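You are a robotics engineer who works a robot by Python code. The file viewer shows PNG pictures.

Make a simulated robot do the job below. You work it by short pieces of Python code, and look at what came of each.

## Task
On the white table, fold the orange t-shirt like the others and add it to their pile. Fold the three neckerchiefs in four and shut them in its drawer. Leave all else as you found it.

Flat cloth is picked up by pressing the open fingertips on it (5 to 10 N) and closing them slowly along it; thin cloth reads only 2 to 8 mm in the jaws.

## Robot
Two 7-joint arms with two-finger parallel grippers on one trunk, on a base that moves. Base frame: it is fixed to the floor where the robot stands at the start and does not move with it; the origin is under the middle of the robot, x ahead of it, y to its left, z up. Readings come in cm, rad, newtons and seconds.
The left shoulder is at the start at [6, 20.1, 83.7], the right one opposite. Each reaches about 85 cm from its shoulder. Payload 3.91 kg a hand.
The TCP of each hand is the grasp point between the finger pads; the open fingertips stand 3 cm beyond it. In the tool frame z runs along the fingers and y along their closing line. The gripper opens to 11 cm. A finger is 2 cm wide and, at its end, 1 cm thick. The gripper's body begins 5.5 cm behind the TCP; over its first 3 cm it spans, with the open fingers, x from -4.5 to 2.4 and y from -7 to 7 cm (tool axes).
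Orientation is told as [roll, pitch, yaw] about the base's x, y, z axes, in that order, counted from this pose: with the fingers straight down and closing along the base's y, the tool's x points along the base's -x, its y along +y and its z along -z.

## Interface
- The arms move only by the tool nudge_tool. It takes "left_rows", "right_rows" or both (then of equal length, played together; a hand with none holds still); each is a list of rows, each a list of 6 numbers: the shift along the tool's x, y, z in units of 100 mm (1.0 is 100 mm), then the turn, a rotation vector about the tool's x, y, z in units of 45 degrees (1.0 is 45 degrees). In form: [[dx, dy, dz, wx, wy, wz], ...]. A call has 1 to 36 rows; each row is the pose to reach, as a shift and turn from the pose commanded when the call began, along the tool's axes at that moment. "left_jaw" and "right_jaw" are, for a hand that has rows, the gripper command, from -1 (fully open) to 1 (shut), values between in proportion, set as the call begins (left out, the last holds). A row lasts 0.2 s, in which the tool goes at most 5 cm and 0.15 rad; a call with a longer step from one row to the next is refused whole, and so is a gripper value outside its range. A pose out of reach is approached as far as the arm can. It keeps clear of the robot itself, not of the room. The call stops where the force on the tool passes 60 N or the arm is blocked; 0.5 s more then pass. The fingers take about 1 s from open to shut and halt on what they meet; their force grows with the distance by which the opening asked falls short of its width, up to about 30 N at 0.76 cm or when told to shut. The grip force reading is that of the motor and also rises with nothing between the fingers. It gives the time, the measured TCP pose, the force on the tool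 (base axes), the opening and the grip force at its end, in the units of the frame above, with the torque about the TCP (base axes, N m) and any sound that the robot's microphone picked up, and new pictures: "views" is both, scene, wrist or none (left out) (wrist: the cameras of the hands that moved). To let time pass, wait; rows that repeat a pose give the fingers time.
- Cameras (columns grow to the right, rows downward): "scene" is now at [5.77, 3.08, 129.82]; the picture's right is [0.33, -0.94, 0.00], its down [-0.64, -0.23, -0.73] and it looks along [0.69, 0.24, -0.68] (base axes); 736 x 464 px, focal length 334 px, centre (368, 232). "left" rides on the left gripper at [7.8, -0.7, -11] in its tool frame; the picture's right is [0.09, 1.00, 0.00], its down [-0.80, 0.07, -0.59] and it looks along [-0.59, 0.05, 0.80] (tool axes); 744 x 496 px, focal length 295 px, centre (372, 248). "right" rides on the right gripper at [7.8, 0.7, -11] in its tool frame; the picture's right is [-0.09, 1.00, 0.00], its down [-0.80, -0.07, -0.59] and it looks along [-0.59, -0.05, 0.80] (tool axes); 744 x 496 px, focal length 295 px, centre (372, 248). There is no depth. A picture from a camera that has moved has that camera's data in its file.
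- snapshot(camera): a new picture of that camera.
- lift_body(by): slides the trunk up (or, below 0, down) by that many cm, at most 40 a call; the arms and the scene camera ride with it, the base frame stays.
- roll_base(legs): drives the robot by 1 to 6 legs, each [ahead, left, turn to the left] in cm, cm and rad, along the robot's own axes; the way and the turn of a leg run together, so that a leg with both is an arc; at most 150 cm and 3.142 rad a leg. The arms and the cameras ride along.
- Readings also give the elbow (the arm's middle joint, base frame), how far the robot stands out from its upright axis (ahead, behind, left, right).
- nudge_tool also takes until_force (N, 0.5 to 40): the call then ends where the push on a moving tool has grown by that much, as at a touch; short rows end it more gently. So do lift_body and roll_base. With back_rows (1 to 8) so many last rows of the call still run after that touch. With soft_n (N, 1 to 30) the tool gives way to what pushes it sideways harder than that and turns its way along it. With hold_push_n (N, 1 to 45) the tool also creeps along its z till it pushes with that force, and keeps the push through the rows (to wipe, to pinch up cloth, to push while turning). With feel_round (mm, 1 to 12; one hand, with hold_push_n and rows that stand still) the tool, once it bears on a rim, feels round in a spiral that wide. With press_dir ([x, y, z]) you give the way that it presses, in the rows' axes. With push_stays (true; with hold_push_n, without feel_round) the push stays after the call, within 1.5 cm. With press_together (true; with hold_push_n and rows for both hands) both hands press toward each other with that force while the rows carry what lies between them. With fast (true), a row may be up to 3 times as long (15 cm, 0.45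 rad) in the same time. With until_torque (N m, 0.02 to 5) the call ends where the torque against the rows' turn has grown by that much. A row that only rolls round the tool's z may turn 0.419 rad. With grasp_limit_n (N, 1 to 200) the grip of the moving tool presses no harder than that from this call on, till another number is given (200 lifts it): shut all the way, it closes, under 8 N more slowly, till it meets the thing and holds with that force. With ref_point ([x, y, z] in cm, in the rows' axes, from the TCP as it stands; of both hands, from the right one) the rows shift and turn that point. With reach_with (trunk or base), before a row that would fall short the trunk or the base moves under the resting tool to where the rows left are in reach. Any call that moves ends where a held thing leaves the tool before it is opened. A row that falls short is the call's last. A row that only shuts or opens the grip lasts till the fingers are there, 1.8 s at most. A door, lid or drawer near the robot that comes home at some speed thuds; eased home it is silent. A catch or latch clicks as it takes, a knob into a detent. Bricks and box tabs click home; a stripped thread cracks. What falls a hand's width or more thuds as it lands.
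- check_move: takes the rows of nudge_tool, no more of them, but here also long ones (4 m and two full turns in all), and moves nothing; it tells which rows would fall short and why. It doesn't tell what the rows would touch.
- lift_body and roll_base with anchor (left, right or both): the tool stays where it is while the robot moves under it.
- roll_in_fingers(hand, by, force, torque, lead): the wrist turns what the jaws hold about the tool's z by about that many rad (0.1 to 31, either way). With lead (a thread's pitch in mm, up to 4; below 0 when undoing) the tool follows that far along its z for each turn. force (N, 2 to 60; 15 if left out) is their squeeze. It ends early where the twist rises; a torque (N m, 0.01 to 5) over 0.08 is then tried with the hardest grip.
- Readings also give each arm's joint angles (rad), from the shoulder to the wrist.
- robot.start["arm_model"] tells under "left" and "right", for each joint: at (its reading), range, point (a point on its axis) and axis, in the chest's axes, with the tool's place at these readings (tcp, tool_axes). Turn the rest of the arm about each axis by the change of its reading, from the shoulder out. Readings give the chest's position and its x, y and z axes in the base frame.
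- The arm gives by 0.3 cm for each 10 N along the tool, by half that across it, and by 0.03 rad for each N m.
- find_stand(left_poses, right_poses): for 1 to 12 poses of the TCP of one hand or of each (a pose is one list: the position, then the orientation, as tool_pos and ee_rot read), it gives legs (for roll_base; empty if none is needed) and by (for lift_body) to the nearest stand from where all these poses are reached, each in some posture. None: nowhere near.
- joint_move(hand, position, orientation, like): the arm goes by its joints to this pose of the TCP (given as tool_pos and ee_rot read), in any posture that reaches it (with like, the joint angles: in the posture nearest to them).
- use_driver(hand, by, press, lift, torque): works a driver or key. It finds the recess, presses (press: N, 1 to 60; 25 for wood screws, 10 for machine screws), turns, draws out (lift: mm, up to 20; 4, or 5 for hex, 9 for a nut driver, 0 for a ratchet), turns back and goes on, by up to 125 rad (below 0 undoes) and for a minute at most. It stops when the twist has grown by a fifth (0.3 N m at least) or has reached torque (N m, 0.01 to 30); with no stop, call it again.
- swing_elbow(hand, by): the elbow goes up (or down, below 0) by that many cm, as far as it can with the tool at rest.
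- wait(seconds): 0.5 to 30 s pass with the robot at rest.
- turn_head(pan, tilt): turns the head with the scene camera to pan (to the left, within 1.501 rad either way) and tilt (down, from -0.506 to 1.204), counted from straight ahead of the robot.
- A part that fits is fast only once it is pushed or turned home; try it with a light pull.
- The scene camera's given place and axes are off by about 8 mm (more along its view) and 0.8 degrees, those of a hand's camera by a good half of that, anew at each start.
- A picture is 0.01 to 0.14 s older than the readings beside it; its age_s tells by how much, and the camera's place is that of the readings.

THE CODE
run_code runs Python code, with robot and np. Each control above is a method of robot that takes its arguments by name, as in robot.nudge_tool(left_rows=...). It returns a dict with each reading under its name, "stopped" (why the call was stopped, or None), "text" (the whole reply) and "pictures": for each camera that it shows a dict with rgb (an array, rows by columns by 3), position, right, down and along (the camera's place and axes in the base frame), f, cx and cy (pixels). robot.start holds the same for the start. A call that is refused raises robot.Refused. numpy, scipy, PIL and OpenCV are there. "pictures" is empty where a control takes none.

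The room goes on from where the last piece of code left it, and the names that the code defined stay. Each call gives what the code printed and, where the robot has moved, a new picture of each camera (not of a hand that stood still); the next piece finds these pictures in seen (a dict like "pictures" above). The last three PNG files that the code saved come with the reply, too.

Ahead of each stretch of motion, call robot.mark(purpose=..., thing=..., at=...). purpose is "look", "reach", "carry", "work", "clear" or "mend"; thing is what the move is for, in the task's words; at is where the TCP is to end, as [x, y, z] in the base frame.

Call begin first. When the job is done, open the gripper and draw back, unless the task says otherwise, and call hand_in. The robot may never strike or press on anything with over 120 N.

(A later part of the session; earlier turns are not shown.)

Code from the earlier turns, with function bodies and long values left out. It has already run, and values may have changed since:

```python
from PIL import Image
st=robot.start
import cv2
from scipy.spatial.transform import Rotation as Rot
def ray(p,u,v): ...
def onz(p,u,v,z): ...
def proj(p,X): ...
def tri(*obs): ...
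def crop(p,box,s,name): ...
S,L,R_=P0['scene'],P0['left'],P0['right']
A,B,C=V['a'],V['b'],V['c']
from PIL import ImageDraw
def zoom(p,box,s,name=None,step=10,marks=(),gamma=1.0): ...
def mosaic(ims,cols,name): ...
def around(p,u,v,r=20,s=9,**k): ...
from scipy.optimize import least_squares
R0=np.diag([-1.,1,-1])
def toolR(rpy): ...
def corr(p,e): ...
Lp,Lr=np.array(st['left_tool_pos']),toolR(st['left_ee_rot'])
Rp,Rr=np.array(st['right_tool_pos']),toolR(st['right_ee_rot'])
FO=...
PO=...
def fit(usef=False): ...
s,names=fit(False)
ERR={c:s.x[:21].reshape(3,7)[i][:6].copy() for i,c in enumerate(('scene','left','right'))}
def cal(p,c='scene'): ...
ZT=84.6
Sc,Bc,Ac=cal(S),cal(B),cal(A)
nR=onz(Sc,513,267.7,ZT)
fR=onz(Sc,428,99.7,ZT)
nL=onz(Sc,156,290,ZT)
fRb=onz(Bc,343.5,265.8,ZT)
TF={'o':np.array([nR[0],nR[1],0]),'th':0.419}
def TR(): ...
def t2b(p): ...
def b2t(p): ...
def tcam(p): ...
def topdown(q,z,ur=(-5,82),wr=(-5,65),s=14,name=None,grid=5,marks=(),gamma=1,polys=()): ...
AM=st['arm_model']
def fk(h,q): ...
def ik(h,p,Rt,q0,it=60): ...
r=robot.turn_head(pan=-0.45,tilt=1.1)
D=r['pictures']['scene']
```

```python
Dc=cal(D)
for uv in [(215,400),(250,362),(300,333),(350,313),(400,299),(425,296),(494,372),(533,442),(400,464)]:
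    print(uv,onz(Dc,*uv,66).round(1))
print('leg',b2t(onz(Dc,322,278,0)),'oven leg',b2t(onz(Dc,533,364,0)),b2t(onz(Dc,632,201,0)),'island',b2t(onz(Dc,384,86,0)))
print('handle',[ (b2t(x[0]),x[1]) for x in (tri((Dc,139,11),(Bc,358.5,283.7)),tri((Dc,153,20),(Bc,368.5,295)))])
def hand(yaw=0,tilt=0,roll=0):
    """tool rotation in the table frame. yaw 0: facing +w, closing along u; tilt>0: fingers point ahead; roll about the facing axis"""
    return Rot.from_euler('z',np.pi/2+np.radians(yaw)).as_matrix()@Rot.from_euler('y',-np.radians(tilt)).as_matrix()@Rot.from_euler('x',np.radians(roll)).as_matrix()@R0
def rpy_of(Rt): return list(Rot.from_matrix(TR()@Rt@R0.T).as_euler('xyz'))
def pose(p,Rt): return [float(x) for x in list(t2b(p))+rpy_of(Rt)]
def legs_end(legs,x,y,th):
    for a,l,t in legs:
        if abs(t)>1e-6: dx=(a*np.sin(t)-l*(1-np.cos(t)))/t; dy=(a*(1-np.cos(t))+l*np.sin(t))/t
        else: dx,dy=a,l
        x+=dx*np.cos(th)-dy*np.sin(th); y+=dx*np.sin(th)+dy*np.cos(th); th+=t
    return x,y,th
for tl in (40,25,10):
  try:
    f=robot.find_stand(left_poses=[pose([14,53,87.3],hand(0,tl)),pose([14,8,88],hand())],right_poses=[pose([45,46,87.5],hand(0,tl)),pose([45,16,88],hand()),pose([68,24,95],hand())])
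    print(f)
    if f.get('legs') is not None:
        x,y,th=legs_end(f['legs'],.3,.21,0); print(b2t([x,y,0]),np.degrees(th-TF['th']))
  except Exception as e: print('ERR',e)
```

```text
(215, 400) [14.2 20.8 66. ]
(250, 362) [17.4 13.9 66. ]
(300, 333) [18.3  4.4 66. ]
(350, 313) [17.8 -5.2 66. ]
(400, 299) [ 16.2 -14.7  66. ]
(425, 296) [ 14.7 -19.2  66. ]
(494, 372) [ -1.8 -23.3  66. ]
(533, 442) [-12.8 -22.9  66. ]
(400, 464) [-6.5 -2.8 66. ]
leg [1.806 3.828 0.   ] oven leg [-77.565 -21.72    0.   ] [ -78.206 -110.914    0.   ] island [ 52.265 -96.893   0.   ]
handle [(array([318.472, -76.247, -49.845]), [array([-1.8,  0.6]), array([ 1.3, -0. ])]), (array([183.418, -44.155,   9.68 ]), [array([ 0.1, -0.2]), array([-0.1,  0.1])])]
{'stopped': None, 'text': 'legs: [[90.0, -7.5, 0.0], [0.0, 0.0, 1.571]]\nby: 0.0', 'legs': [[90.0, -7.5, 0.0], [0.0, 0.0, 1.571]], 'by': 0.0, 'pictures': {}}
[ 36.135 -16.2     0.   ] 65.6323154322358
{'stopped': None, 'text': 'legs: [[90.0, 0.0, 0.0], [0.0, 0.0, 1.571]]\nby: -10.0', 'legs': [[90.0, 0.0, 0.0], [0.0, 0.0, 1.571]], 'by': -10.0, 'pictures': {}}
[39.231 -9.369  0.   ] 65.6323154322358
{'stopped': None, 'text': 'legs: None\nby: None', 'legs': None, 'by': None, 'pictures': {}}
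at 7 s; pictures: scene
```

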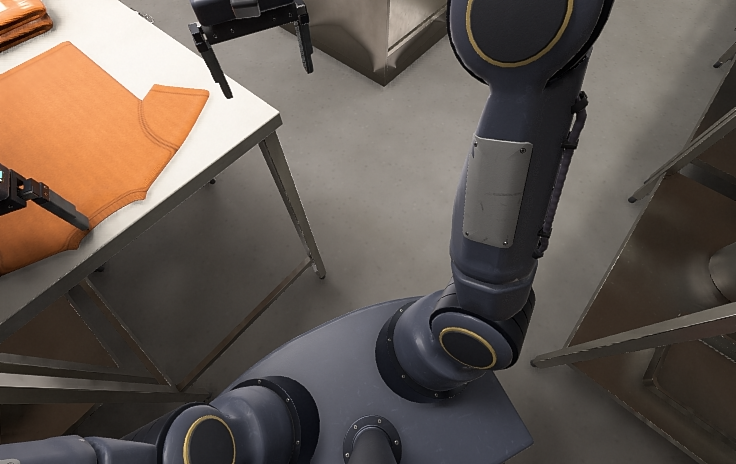

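```python
from scipy.spatial.transform import Slerp
from scipy.interpolate import PchipInterpolator
STATE={'r':r}
def upd(r):
    STATE['r']=r; return r
def cur(h):
    r=STATE['r']; return b2t(r[h+'_tool_pos']), TR().T@toolR(r[h+'_ee_rot'])
def base_t():
    x,y,th=STATE['r']['robot x, y, heading']; p=b2t([x,y,0]); return p[0],p[1],th-TF['th']
def show(r=None):
    r=r or STATE['r']
    if r.get('stopped'): print('STOPPED:',r['stopped'])
    for h in('left','right'):
        p=b2t(r[h+'_tool_pos']);Rt=TR().T@toolR(r[h+'_ee_rot'])
        e=Rot.from_matrix(Rot.from_euler('z',-np.pi/2).as_matrix()@Rt@R0.T).as_euler('ZYX',degrees=True)*[1,-1,1]
        print(h,p.round(2),'ytr',e.round(1),'F',(TR().T@np.array(r[h+'_wrist_force'])).round(1),'jaw',r[h+'_gripper_width'],r[h+'_finger_force'],'elb',b2t(r[h+'_elbow']).round(0),'q',np.round(r[h+'_joint angles'],2))
    known=('time_s','left_','right_','trunk travel','robot x','stands out','chest','head pan')
    for ln in r['text'].split('\n'):
        if not ln.startswith(known): print('>>',ln)
    print('t',r['time_s'],'base',np.round(base_t(),3),'chest z',r['chest position'][2])
def path(h,wps,ns,start=None):
    """smooth path through waypoints [(p,R)], ns rows to each"""
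    p0,Rc=start or cur(h); ts=np.r_[0,np.cumsum(ns)]
    Ps=np.array([p0]+[w[0] for w in wps],float); Rs=[Rc]
    for w in wps: Rs.append(w[1] if w[1] is not None else Rs[-1])
    t=np.arange(1,ts[-1]+1)
    P=PchipInterpolator(ts,Ps)(t) if len(ts)>2 else Ps[0]+np.outer(t/ts[-1],Ps[1]-Ps[0])
    return list(zip(P,Slerp(ts,Rot.from_matrix(np.array(Rs)))(t).as_matrix()))
def rows(h,tr,start=None):
    p0,Rc=start or cur(h)
    return [[float(x) for x in np.r_[Rc.T@(p-p0)/10,Rot.from_matrix(Rc.T@Rt).as_rotvec()/(np.pi/4)]] for p,Rt in tr]
BOX={'shelf':([-.5,32.5,119.7],[75.5,62.5,121.9]),'lip':([-.5,60,121],[75.5,62.5,126.5]),'top':([-.5,0,81.8],[75.5,62,84.6]),'postL':([0,58,84],[4,62,120]),'postR':([71,58,84],[75,62,120])}
def bdist(p,b): return np.linalg.norm(np.maximum(0,np.maximum(np.array(b[0])-p,p-np.array(b[1]))))
def sim(h,tr,q0=None,base=None,cz=None,verbose=True):
    r=STATE['r']; bu,bw,bth=base or base_t(); cz=cz or r['chest position'][2]
    Rb=Rot.from_euler('z',bth).as_matrix(); ob=np.array([bu,bw,cz])
    q=np.array(q0 if q0 is not None else r[h+'_joint angles']); worst={};emax=0;dmin=99;dmax=0
    for i,(p,Rt) in enumerate(tr):
        q,e,er,pts=ik(h,Rb.T@(p-ob),Rb.T@Rt,q); emax=max(emax,e); pts=pts@Rb.T+ob
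        dd=np.linalg.norm(pts[5]-pts[1]);dmin=min(dmin,dd);dmax=max(dmax,dd)
        sg=-1 if h=='left' else 1
        sph=[('wrist',pts[5],6.2),('elbow',pts[3],7.2)]+[('fore',pts[3]+(pts[5]-pts[3])*k,6) for k in(.25,.5,.75)]+[('flange',p+Rt@[0,0,-14],4.8),('cam',p+Rt@[8.3,.7*sg,-11.5],2.8)]
        sph+=[('body',p+Rt@[x,y,z],1.5) for x in(-3,1) for y in(-5.6,5.6) for z in(-7,-10)]
        for n,c,rad in sph:
            for bn,b in BOX.items():
                d=bdist(c,b)-rad
                if d<worst.get(bn,(99,))[0]: worst[bn]=(round(d,1),n,i)
    if verbose: print(h,'ik err %.2f'%emax,'reach %.0f..%.0f'%(dmin,dmax),{k:(float(v[0]),)+v[1:] for k,v in worst.items() if v[0]<6},'q',q.round(2))
    return q
def go(l=None,r=None,lj=None,rj=None,**k):
    a={}
    if l is not None: a['left_rows']=rows('left',l)
    if r is not None: a['right_rows']=rows('right',r)
    if lj is not None: a['left_jaw']=lj
    if rj is not None: a['right_jaw']=rj
    res=upd(robot.nudge_tool(**a,**k)); show(res); return res
def jaw(wd): return float(np.clip(1-2*wd/11,-1,1))
def mark(purpose,thing,p): robot.mark(purpose=purpose,thing=thing,at=[float(x) for x in t2b(p).round(1)])
tl=path('left',[(b2t([39.5,28.5,90.6]),None),(b2t([35,21,92]),None),(b2t([31,16,97]),None)],[2,3,3])
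tr_=path('right',[(b2t([31,-17,97]),None)],[8])
sim('left',tl);sim('right',tr_)
mark('clear','overshelf of the white table',tl[-1][0])
res=go(tl,tr_,views='wrist'); print(res['stands out'])
```

```text
left ik err 0.00 reach 41..44 {'shelf': (1.2, 'wrist', 5)} q [-0.33 -0.05  0.21  1.73 -0.28  1.64  0.55]
right ik err 0.00 reach 42..53 {} q [-0.52 -0.07  0.01  1.73 -0.3   1.65  0.52]
left [-8.37 29.43 96.97] ytr [-114.5   -0.2   -0.1] F [0. 0. 0.] jaw 10.99 0.2 elb [-26.  55. 115.] q [-0.33 -0.05  0.22  1.73 -0.28  1.65  0.55]
right [-22.01  -0.59  96.95] ytr [-114.3   -0.     0. ] F [-0.   0.1  0.5] jaw 10.99 0.0 elb [-53.  -4. 115.] q [-0.51 -0.07  0.02  1.74 -0.3   1.65  0.53]
>> left joints allow a turn about the tool's z of: [3.491, -2.443]
>> right joints allow a turn about the tool's z of: [2.443, -3.491]
t 9.3 base [-42.744  27.781  -0.426] chest z 83.68
[36.0, 29.0, 40.0, 40.0]
at 9 s; pictures: scene, right, left
```

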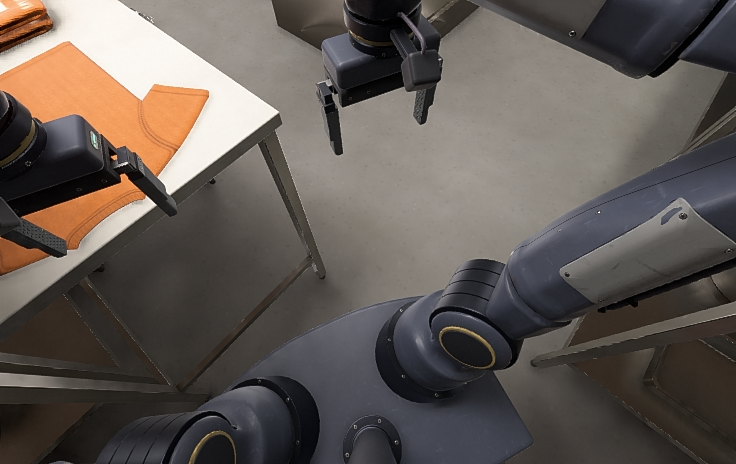

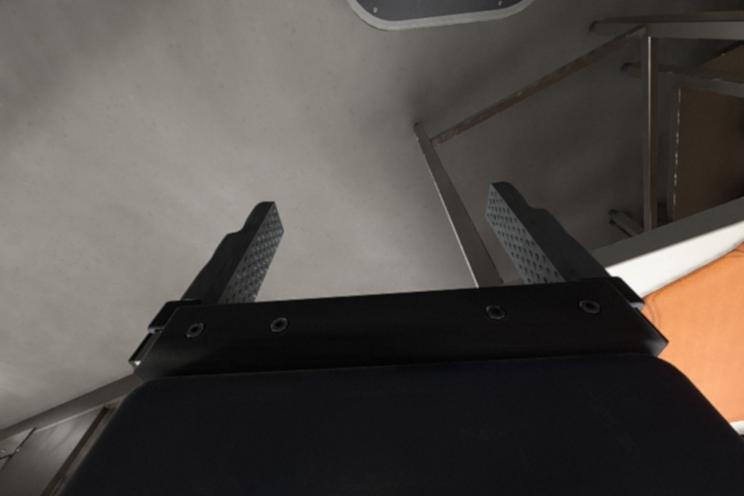

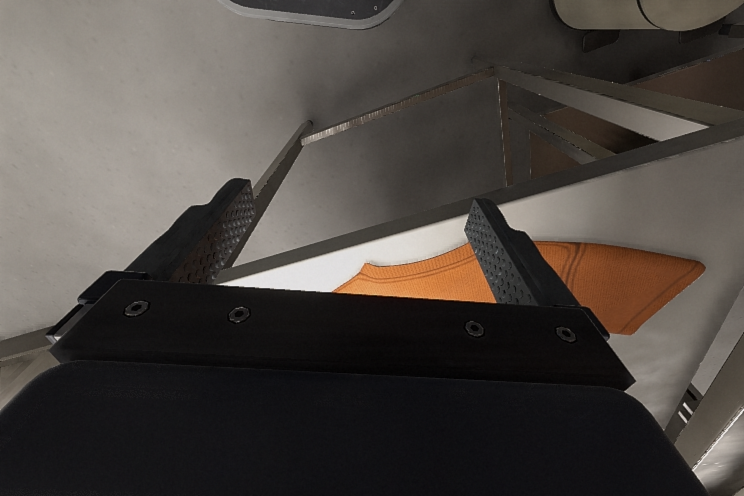

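```python
Rc_,Lc_=cal(seen['right'],'right'),cal(seen['left'],'left')
print(tri((Rc_,376,10.5),(Lc_,241,1)),tri((Rc_,502,3),(Lc_,353,12)))
for z in (15,25):
    print(z,[onz(Rc_,*uv,z).round(1) for uv in [(348,0),(362,20),(385,31),(445,26),(505,17),(535,0)]],[onz(Lc_,*uv,z).round(1) for uv in [(219,0),(245,17),(370,30),(403,0)]])
def leg_to(a,b):
    x,y,th=a; t=b[2]-th; d=Rot.from_euler('z',-th).as_matrix()[:2,:2]@(np.array(b[:2])-[x,y])
    if abs(t)>1e-6: d=np.linalg.solve(np.array([[np.sin(t),-(1-np.cos(t))],[1-np.cos(t),np.sin(t)]])/t,d)
    return [float(d[0]),float(d[1]),float(t)]
def drive_check(poses):
    a=base_t(); legs=[]; out=[]
    obst={'table':([-.5,0,0],[200,62,200]),'oven':([-150,-200,0],[-76,-19,200]),'island':([50,-300,0],[140,-96,200])}
    foot=[(x,y) for x in(-29,28) for y in(-25,-12,0,12,25)]+[(x,y) for x in(-15,0,15) for y in(-25,25)]+[(x,y) for x in(-5,12) for y in(-40,40)]
    for b in poses:
        lg=leg_to(a,b); legs.append(lg); wm={}
        for k in np.linspace(0,1,21):
            x,y,th=legs_end([np.array(lg)*k],*a)
            for fx,fy in foot:
                p=np.array([x+fx*np.cos(th)-fy*np.sin(th),y+fx*np.sin(th)+fy*np.cos(th),50])
                for n,bx in obst.items(): wm[n]=min(wm.get(n,999),bdist(p,bx))
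        print(np.round(lg,2),{k:round(float(v),1) for k,v in wm.items()}); a=b
    return legs
legs=drive_check([(-38,-5,0.0),(-20,-46,0.55),(32,-40,np.pi/2)])
legs=drive_check([(-37,5,0.0),(-33,-35,0.3),(32,-42,np.pi/2)])
```

```text
(array([ 20.468, -15.541,  18.273]), [array([0.5, 4.4]), array([-0.8, -4.7])]) (array([21.142, 11.017, 26.546]), [array([0., 0.]), array([ 0., -0.])])
15 [array([ 16.9, -22.1,  15. ]), array([ 21. , -19.1,  15. ]), array([ 23.7, -13.6,  15. ]), array([24.1,  1.5, 15. ]), array([23.6, 16.2, 15. ]), array([21. , 22.8, 15. ])] [array([ 21.5, -21.9,  15. ]), array([ 24.2, -16.2,  15. ]), array([23.9, 14.8, 15. ]), array([17.4, 22.2, 15. ])]
25 [array([ 17.6, -21.5,  25. ]), array([ 21.3, -18.9,  25. ]), array([ 23.7, -13.9,  25. ]), array([24. , -0.5, 25. ]), array([23.6, 12.6, 25. ]), array([21.2, 18.5, 25. ])] [array([ 21.7, -17.8,  25. ]), array([ 24.2, -12.7,  25. ]), array([23.9, 14.9, 25. ]), array([18.1, 21.5, 25. ])]
[ 11.66 -31.27   0.43] {'table': 6.4, 'oven': 4.0, 'island': 89.2}
[  6.27 -44.91   0.55] {'table': 9.1, 'oven': 9.0, 'island': 44.7}
[ 32.01 -44.34   1.02] {'table': 12.0, 'oven': 18.2, 'island': 19.2}
[ 10.51 -21.21   0.43] {'table': 6.4, 'oven': 8.1, 'island': 96.2}
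[ -2.03 -40.3    0.3 ] {'table': 8.5, 'oven': 7.9, 'island': 65.3}
[ 35.27 -60.46   1.27] {'table': 12.4, 'oven': 7.9, 'island': 18.4}
at 9 s; pictures: none, as the robot has not moved
```

```python
def drive_check(poses):
    a=base_t(); legs=[]
    obst={'table':([-.5,0,0],[200,62,85]),'shelf':([-.5,32.5,119],[75,62,127]),'oven':([-150,-200,0],[-76,-19,200]),'island':([50,-300,0],[140,-96,200])}
    foot=[(x,y,50) for x in(-29,23) for y in(-21,-10,0,10,21)]+[(x,y,50) for x in(-12,0,12) for y in(-24,24)]+[(x,y,115) for x in(-5,12) for y in(-40,40)]
    foot+=[(31+6*np.cos(k),yy+6*np.sin(k),121) for k in np.arange(0,6.2,.5) for yy in(16,-17)]
    for b in poses:
        lg=leg_to(a,b); legs.append(lg); wm={}
        for k in np.linspace(0,1,21):
            x,y,th=legs_end([np.array(lg)*k],*a)
            for fx,fy,fz in foot:
                p=np.array([x+fx*np.cos(th)-fy*np.sin(th),y+fx*np.sin(th)+fy*np.cos(th),fz])
                for n,bx in obst.items(): wm[n]=min(wm.get(n,999),bdist(p,bx))
        print(np.round(lg,2),{k:round(float(v),1) for k,v in wm.items()}); a=b
    return legs
for ps in ([(-38,-8,0.0),(31,-42,np.pi/2)],[(-35,-18,0.1),(31,-42,np.pi/2)],[(-36,-12,0.0),(31,-38,np.pi/2)]):
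    legs=drive_check(ps); print()
```

```text
[ 12.3  -34.23   0.43] {'table': 12.6, 'shelf': 2.4, 'oven': 4.7, 'island': 85.1}
[ 27.49 -80.9    1.57] {'table': 11.8, 'shelf': 19.5, 'oven': 9.0, 'island': 22.7}

[ 15.26 -44.42   0.53] {'table': 12.6, 'shelf': 2.4, 'oven': 4.0, 'island': 77.0}
[ 29.03 -71.3    1.47] {'table': 12.1, 'shelf': 26.1, 'oven': 12.1, 'island': 22.1}

[ 15.12 -37.74   0.43] {'table': 12.5, 'shelf': 2.4, 'oven': 5.0, 'island': 80.7}
[ 32.2  -73.04   1.57] {'table': 9.6, 'shelf': 22.9, 'oven': 11.0, 'island': 25.6}
at 9 s; pictures: none, as the robot has not moved
```

```python
legs=drive_check([(-35,-8,0.05),(31,-43,np.pi/2)])
mark('reach','orange t-shirt',[31,-12,97])
upd(robot.turn_head(pan=0.0,tilt=0.7))
res=upd(robot.roll_base(legs=legs)); show()
E1=res['pictures']['scene']; crop(E1,(0,0,736,464),2,'a.png')
```

```text
[ 14.44 -34.02   0.48] {'table': 12.0, 'shelf': 2.4, 'oven': 6.8, 'island': 84.1}
[ 22.21 -79.37   1.52] {'table': 10.3, 'shelf': 17.5, 'oven': 12.5, 'island': 21.9}
left [ 15.91 -11.9   96.96] ytr [ 0.7 -0.2 -0.1] F [-0.3 -0.2  0.2] jaw 10.99 0.1 elb [ -0. -39. 115.] q [-0.33 -0.05  0.22  1.73 -0.28  1.65  0.55]
right [ 48.88 -11.46  97.01] ytr [ 0.9 -0.   0. ] F [-0.1 -0.   0.1] jaw 10.99 0.0 elb [ 65. -38. 115.] q [-0.51 -0.07  0.02  1.74 -0.3   1.65  0.53]
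>> cut short: leg 2
t 17.1 base [ 32.092 -42.419   1.588] chest z 83.68
at 17 s; pictures: scene, right, left, a.png
```

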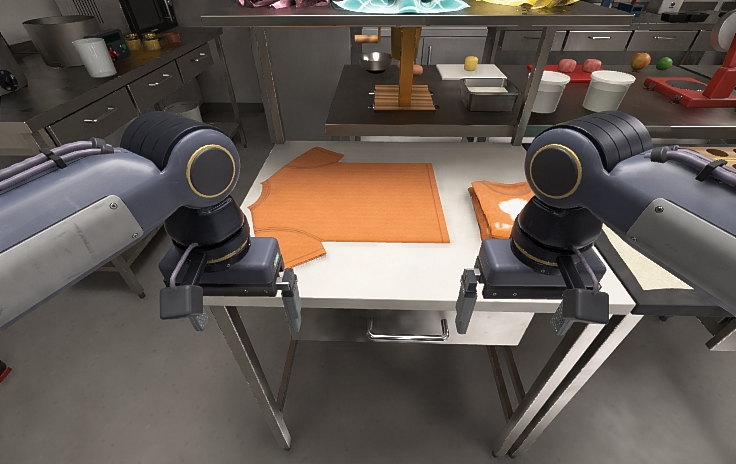

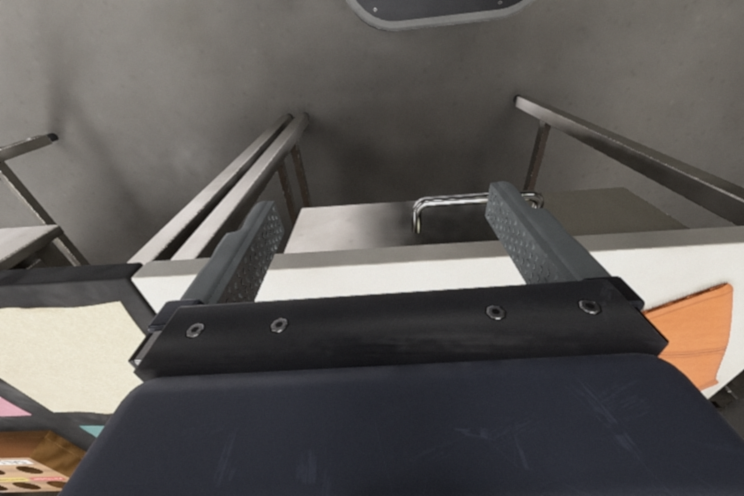

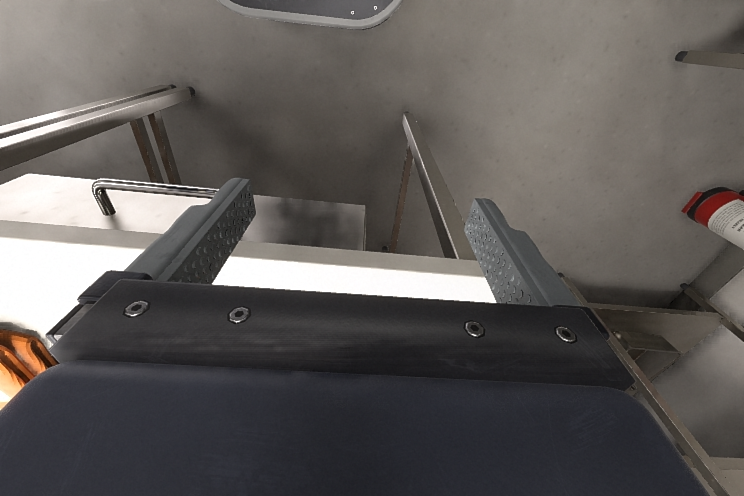

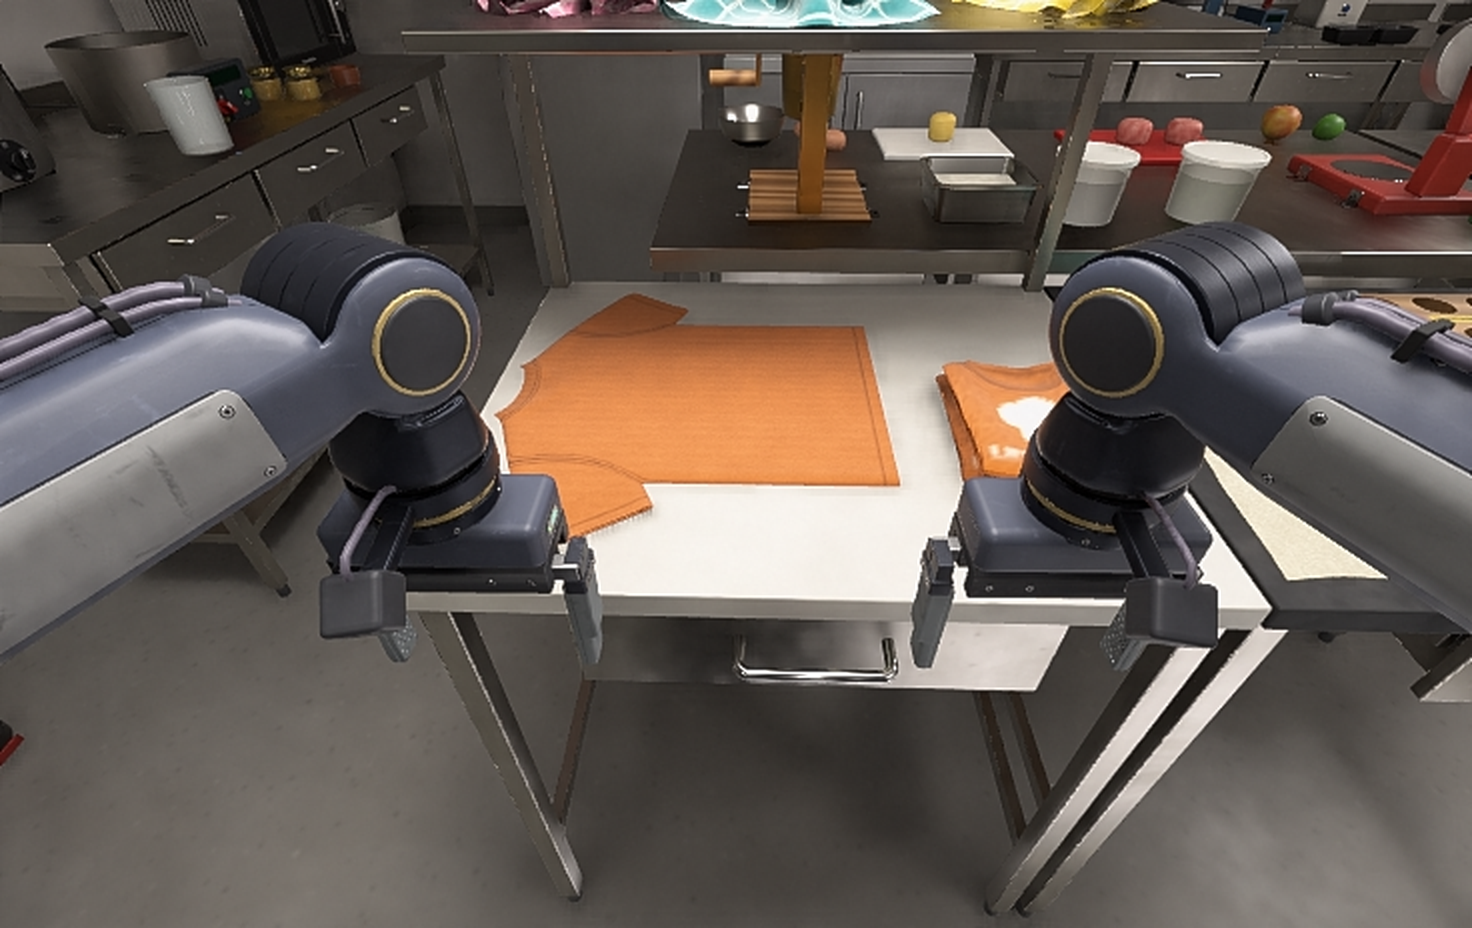

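```python
print(res['text'])
E1L,E1R=seen['left'],seen['right']
e1,e1l,e1r=tcam(cal(E1)),tcam(cal(E1L,'left')),tcam(cal(E1R,'right'))
topdown(e1,84.8,name='a.png')
g=dict(r=15,s=9)
mosaic([around(E1,449,242,**g),around(E1,432,164,**g),around(E1,342,162,**g),around(E1,343,154,**g),around(E1,317,147,**g),
 around(E1,262,182,**g),around(E1,248,207,**g),around(E1,326,255,**g),around(E1,322,242,**g),around(E1,635,305,**g),
 around(E1,518,345,**g),around(E1,295,340,gamma=.6,**g),around(E1,372,330,**g),around(E1,444,332,**g),around(E1,202,20,gamma=.6,**g),
 around(E1,633,20,gamma=.6,**g),around(E1,275,143,gamma=.6,**g),around(E1R,135,270,**g),around(E1R,301,208,**g),around(E1R,623,188,gamma=.6,**g)],5,'b.png')
mosaic([around(E1R,418,215,25,9),around(E1R,535,203,25,9),around(E1R,718,295,25,9),around(E1L,103,197,25,9),around(E1L,365,208,25,9),around(E1L,28,178,25,9)],3,'c.png')
```

```text
time_s: 17.1
left_tool_pos: [70.1, -11.72, 96.96]
left_ee_rot: [-0.002, 0.003, 2.009]
left_wrist_force: [-0.2, -0.3, 0.2]
left_torque: [0.04, -0.03, -0.01]
left_gripper_width: 10.99
left_finger_force: 0.1
left_joint angles: [-0.332, -0.051, 0.216, 1.731, -0.284, 1.646, 0.55]
left_elbow: [66.6, -42.7, 115.2]
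right_tool_pos: [99.95, 2.29, 97.01]
right_ee_rot: [0.0, 0.0, 2.012]
right_wrist_force: [-0.1, -0.1, 0.1]
right_torque: [0.0, -0.01, 0.0]
right_gripper_width: 10.99
right_finger_force: 0.0
right_joint angles: [-0.511, -0.068, 0.016, 1.735, -0.302, 1.653, 0.527]
right_elbow: [125.6, -15.4, 115.0]
trunk travel left (down, up): [-28.1, 30.9]
robot x, y, heading: [97.44, -32.84, 2.014]
stands out: [36.0, 29.0, 40.0, 40.0]
chest position: [97.63, -32.88, 83.68]
chest axes: [[-0.4255, 0.905, -0.0008], [-0.905, -0.4255, -0.0002], [-0.0006, 0.0006, 1.0]]
head pan, tilt: [0.0, 0.698]
cut short: leg 2
at 17 s; pictures: a.png, b.png, c.png
```

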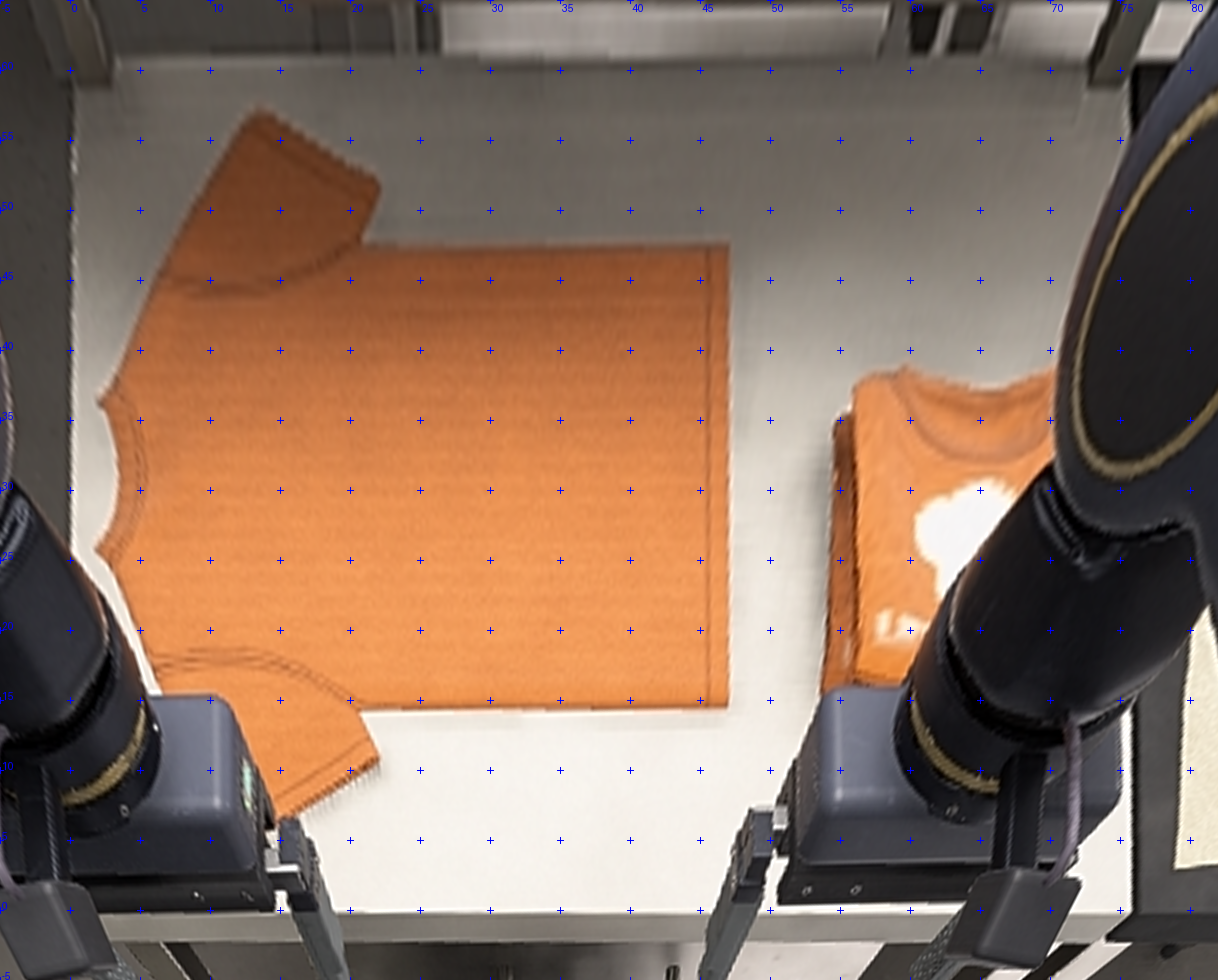

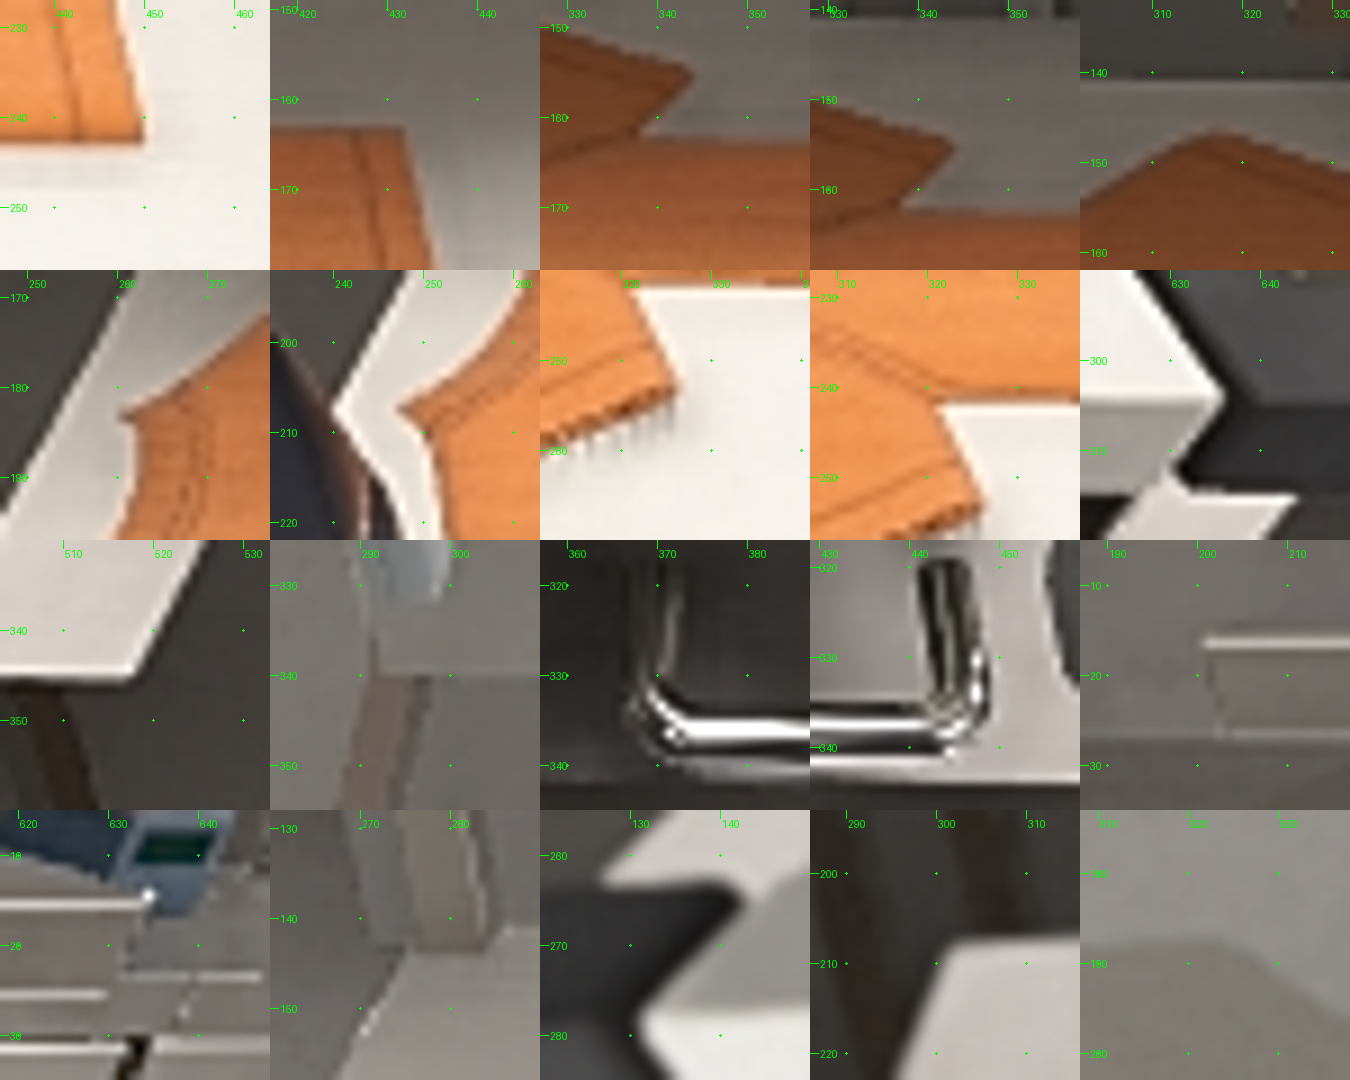

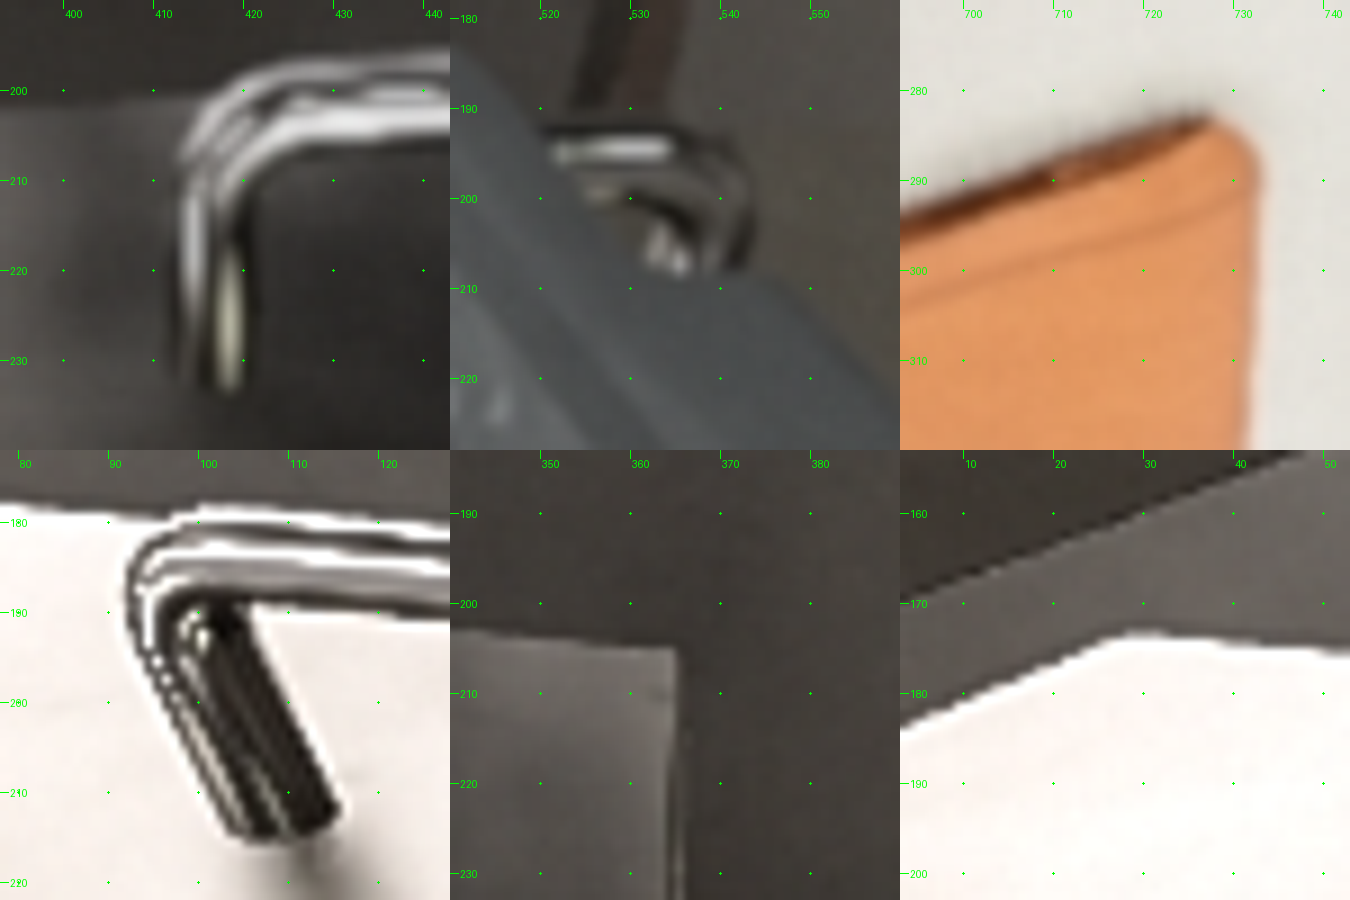

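```python
PO['colR'].append(('scene',E1,247,207.3));PO['colL'].append(('scene',E1,260,183.3));PO['hemR'].append(('scene',E1,450.3,242.7))
PO['armpitR'].append(('scene',E1,321.3,241.7));PO['slvR1'].append(('scene',E1,326.5,253.7));PO['farR']+=[('scene',E1,636,304.3),('right',E1R,131,277.5)]
PO['slvL']=PO['slvL'][:2]+[('scene',E1,317,146.5)]; PO['slvR']=PO['slvR'][:3]
PO['shelfc'].append(('scene',E1,200.7,16.3));PO['shelfcb'].append(('scene',E1,202.7,26.7))
PO['drwR']=[('scene',E1,518,345.5),('right',E1R,301.3,208)]
PO['drwL']=[('scene',E1,291.5,340),('right',E1R,623.5,187.3),('left',E1L,365,205)]
PO['hR']=[('scene',E1,444.5,336),('right',E1R,420,205),('left',E1L,97.5,185.5)]
PO['hL']=[('scene',E1,371,335),('right',E1R,537.5,198)]
s,names=fit(False); print(s.cost,s.x[:21].reshape(3,7),s.x[21:23])
ERR={c:s.x[:21].reshape(3,7)[i][:6].copy() for i,c in enumerate(('scene','left','right'))}
LM={n:b2t(X) for n,X in zip(names,s.x[23:].reshape(-1,3))}
for n in LM: print(n,LM[n].round(2))
print(np.abs(s.fun).max())
e1=tcam(cal(E1))
for n,uv in dict(hemN=(450.3,242.7),hemF=(432,163),armF=(337.5,162),slvF1=(344,155.3),back=(317,141)).items(): print(n,onz(e1,*uv,85).round(2))
```

```text
18.128587401823555 [[ 0.012 -0.117 -0.548 -0.002 -0.017 -0.005 -0.   ]
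 [ 0.306  0.142  0.649 -0.002  0.003 -0.002  0.   ]
 [-0.497  0.169  0.167  0.002 -0.003  0.002 -0.   ]] [2.748 0.941]
colR [ 2.01 25.5  85.22]
colL [ 2.04 36.25 85.18]
slvL [13.49 56.94 85.33]
slvR [13.17  5.02 85.47]
shR [ 6.23 16.73 85.25]
shL [ 6.13 45.1  85.51]
nearR [ 0.03  0.08 84.98]
nearRb [-0.04  0.16 82.42]
farR [75.77 -0.17 84.96]
hemR [47.01 14.2  85.33]
armpitR [20.81 14.1  85.21]
slvR1 [22.38 10.32 85.49]
shelfc [  0.17  32.88 121.89]
shelfcb [  0.03  32.89 120.36]
drwR [60.91  1.08 69.51]
drwL [14.99  1.2  69.45]
hR [44.54 -2.56 77.86]
hL [31.31 -2.4  77.54]
1.7751964846327644
hemN [47.11 14.55 85.  ]
hemF [47.24 47.89 85.  ]
armF [20.68 48.   85.  ]
slvF1 [22.18 52.05 85.  ]
back [12.88 61.44 85.  ]
at 17 s; pictures: none, as the robot has not moved
```

```python
ZT=84.95
BOX['top']=([-.3,0,82.3],[76,61.5,ZT]); BOX['shelf']=([-.3,32.7,119.6],[76,61.5,122]); BOX['lip']=([-.3,59,121],[76,61.5,126.5])
mark('reach','orange t-shirt',[15,7,97])
res=upd(robot.roll_base(legs=[leg_to(base_t(),(31,-24.5,np.pi/2))])); show()
def tipz(tilt,dz=0):  # TCP height at which the tips touch the table, for a tilt about the closing line
    t=np.radians(abs(tilt)); return ZT+dz+3*np.cos(t)+0.95*np.sin(t)
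def at_tip(u,w,Rt,dz=0):
    """TCP position for which the lowest tip line is at (u,w,ZT+dz)"""
    xs=Rt[:,0]; sx=-np.sign(xs[2])*0.95 if abs(xs[2])>0.05 else 0
    return np.array([u,w,ZT+dz])-Rt@np.array([sx,0,3.0])
RLg=hand(-8,15); RRg=hand(0,15)
gl=at_tip(14.8,8.0,RLg,2.0); gr=at_tip(43.7,15.2,RRg,2.0)
tl=path('left',[(gl,RLg)],[6]); tr_=path('right',[(gr,RRg)],[6])
sim('left',tl);sim('right',tr_); print(gl,gr)
```

```text
left [15.53  6.27 97.03] ytr [-0.4 -0.1 -0.1] F [-0.5 -0.4  0. ] jaw 10.99 0.1 elb [ -1. -20. 115.] q [-0.33 -0.05  0.22  1.73 -0.28  1.65  0.55]
right [48.49  6.07 97.07] ytr [-0.2  0.1  0. ] F [-0.3 -0.1  0.2] jaw 10.99 0.0 elb [ 64. -21. 115.] q [-0.51 -0.07  0.02  1.74 -0.3   1.66  0.53]
t 18.6 base [ 30.983 -24.515   1.56 ] chest z 83.68
left ik err 0.00 reach 34..41 {} q [-0.31 -0.16  0.17  2.05 -0.4   1.18  0.44]
right ik err 0.00 reach 40..42 {} q [-0.51  0.13  0.01  1.83 -0.47  1.16  0.64]
[14.82   8.14  90.094] [43.7   15.341 90.094]
at 19 s; pictures: scene, right, left
```

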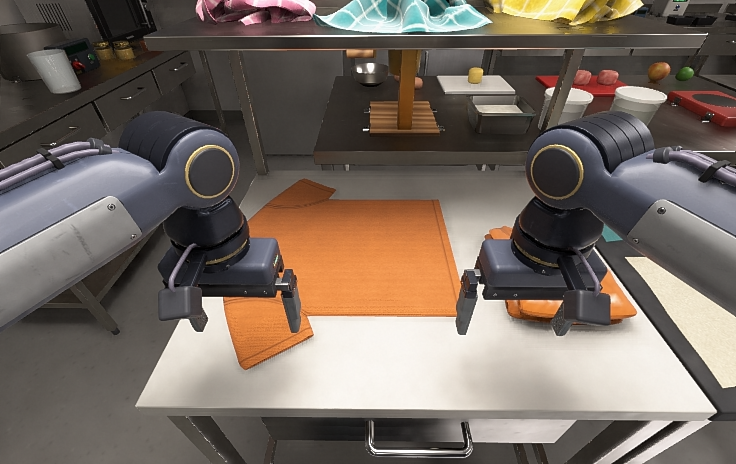

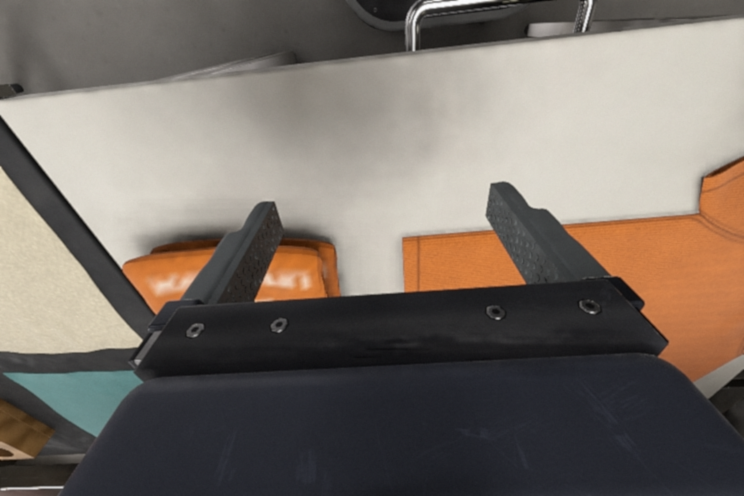

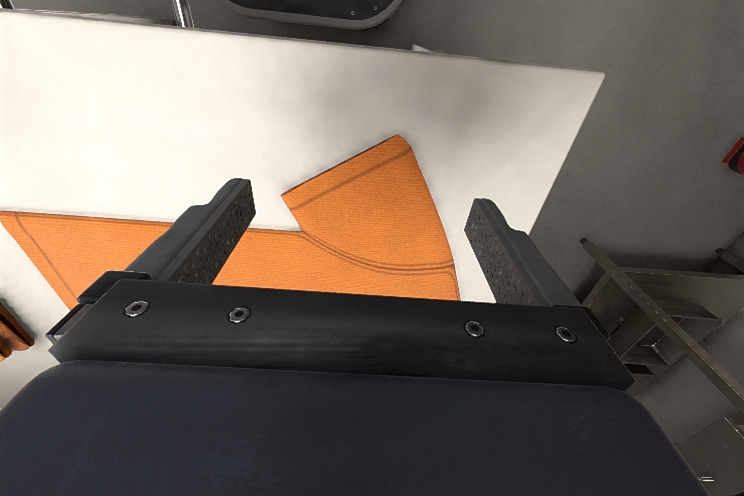

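```python
F1,F1L,F1R=seen['scene'],seen['left'],seen['right']
f1=tcam(cal(F1)); f1r=tcam(cal(F1R,'right'))
print('hem',onz(f1r,402.5,237,85.3),'sleeve tip',onz(tcam(cal(F1L,'left')),398,134,85.3),onz(f1,241,370,85.3))
RLg=hand(-8,20); RRg=hand(0,20)
gl=at_tip(14.6,7.6,RLg,1.3); gr=at_tip(43.8,15.1,RRg,1.3)
tl=path('left',[(gl+[0,-.3,3],None),(gl,RLg)],[3,3]); tr_=path('right',[(gr+[0,-1,3],None),(gr,RRg)],[3,3])
tl=path('left',[(gl,RLg)],[6]); tr_=path('right',[(gr,RRg)],[6])
mark('reach','orange t-shirt: near sleeve and hem corner',gl)
res=go(tl,tr_,lj=jaw(5),rj=jaw(4.6))
topdown(f1,89.5,ur=(45,80),wr=(5,45),s=20,name='a.png')
```

```text
hem [47.001 14.185 85.3  ] sleeve tip [13.51   4.984 85.3  ] [12.699  4.823 85.3  ]
left [14.53  7.55 89.38] ytr [-8.2 19.9 -0.1] F [ 0.  -0.2 -0.1] jaw 5.03 0.1 elb [ -2. -26. 114.] q [-0.31 -0.23  0.17  2.13 -0.43  1.09  0.45]
right [43.74 14.99 89.37] ytr [ 0.  19.9 -0.1] F [-0.6  0.5  0.4] jaw 4.66 0.0 elb [ 62. -17. 116.] q [-0.51  0.08  0.03  1.92 -0.54  1.07  0.72]
>> left joints allow a turn about the tool's z of: [3.665, -3.491]
>> right joints allow a turn about the tool's z of: [2.269, -3.665]
t 20.4 base [ 30.983 -24.515   1.562] chest z 83.68
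at 20 s; pictures: scene, right, left, a.png
```

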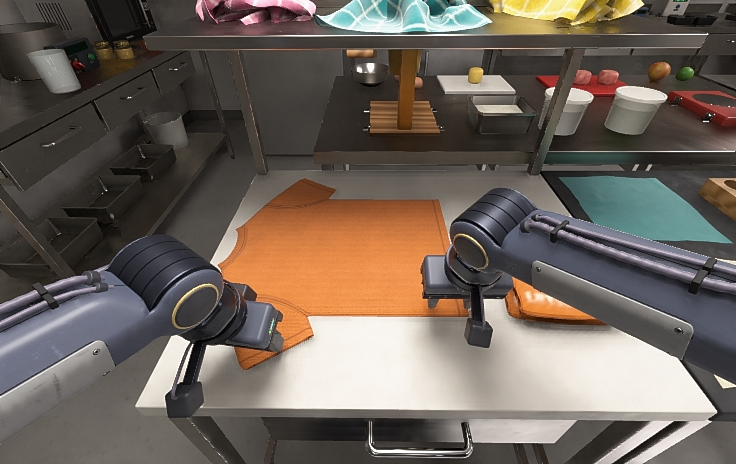

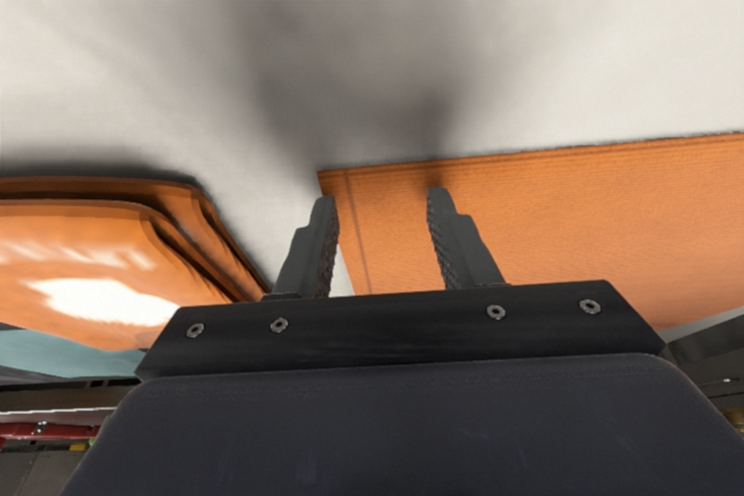

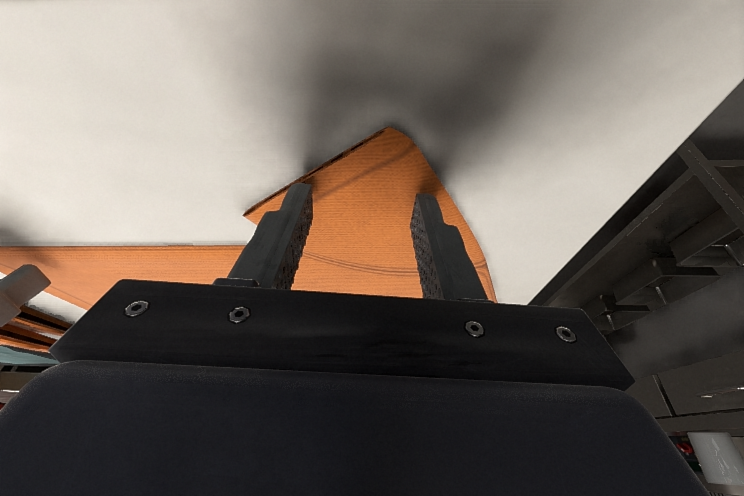

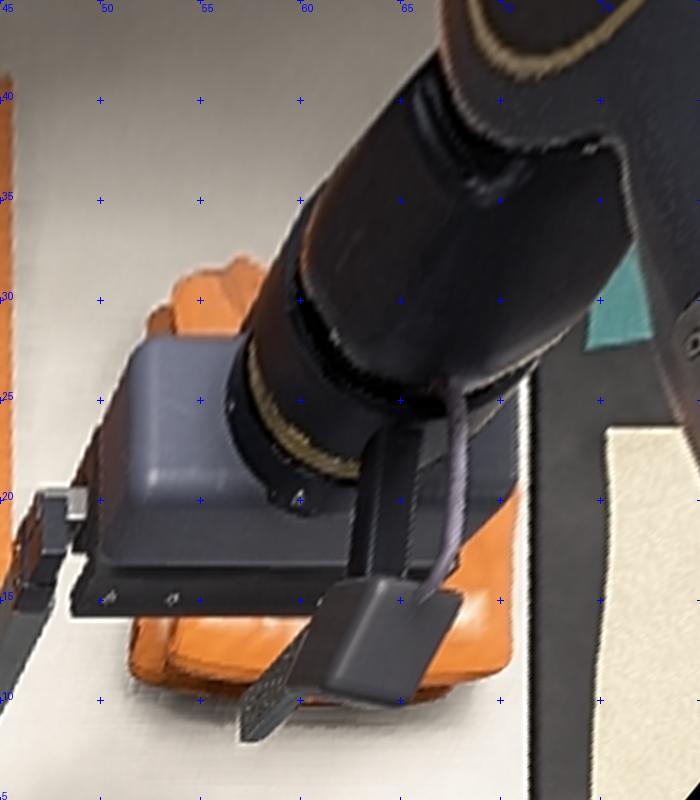

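```python
def line(h,d,n,hold=0):
    p,Rt=cur(h); return [(p+np.array(d,float)*min(1,(k+1)/n),Rt) for k in range(n+hold)]
def down_dir(h): return [float(x) for x in cur(h)[1].T@[0,0,-1]]
mark('work','orange t-shirt: pinch up the near side',cur('left')[0]-[0,0,1.3])
res=go(line('left',[0,0,-.8],2,4),line('right',[0,0,-.8],2,4),hold_push_n=7,press_dir=down_dir('right'))
print(tipz(20))
```

```text
left [14.55  7.6  88.38] ytr [-8.2 20.2 -0.2] F [0.  1.  7.2] jaw 5.03 0.0 elb [ -2. -26. 114.] q [-0.3  -0.22  0.16  2.16 -0.44  1.05  0.46]
right [43.74 15.06 88.34] ytr [ 0.1 19.8 -0.2] F [-1.4 -0.7  7.5] jaw 4.55 0.1 elb [ 62. -16. 116.] q [-0.51  0.09  0.02  1.94 -0.55  1.04  0.73]
>> left joints allow a turn about the tool's z of: [3.665, -3.491]
>> right joints allow a turn about the tool's z of: [2.269, -3.665]
t 21.8 base [ 30.988 -24.506   1.562] chest z 83.68
88.09399699851711
at 22 s; pictures: scene, right, left
```

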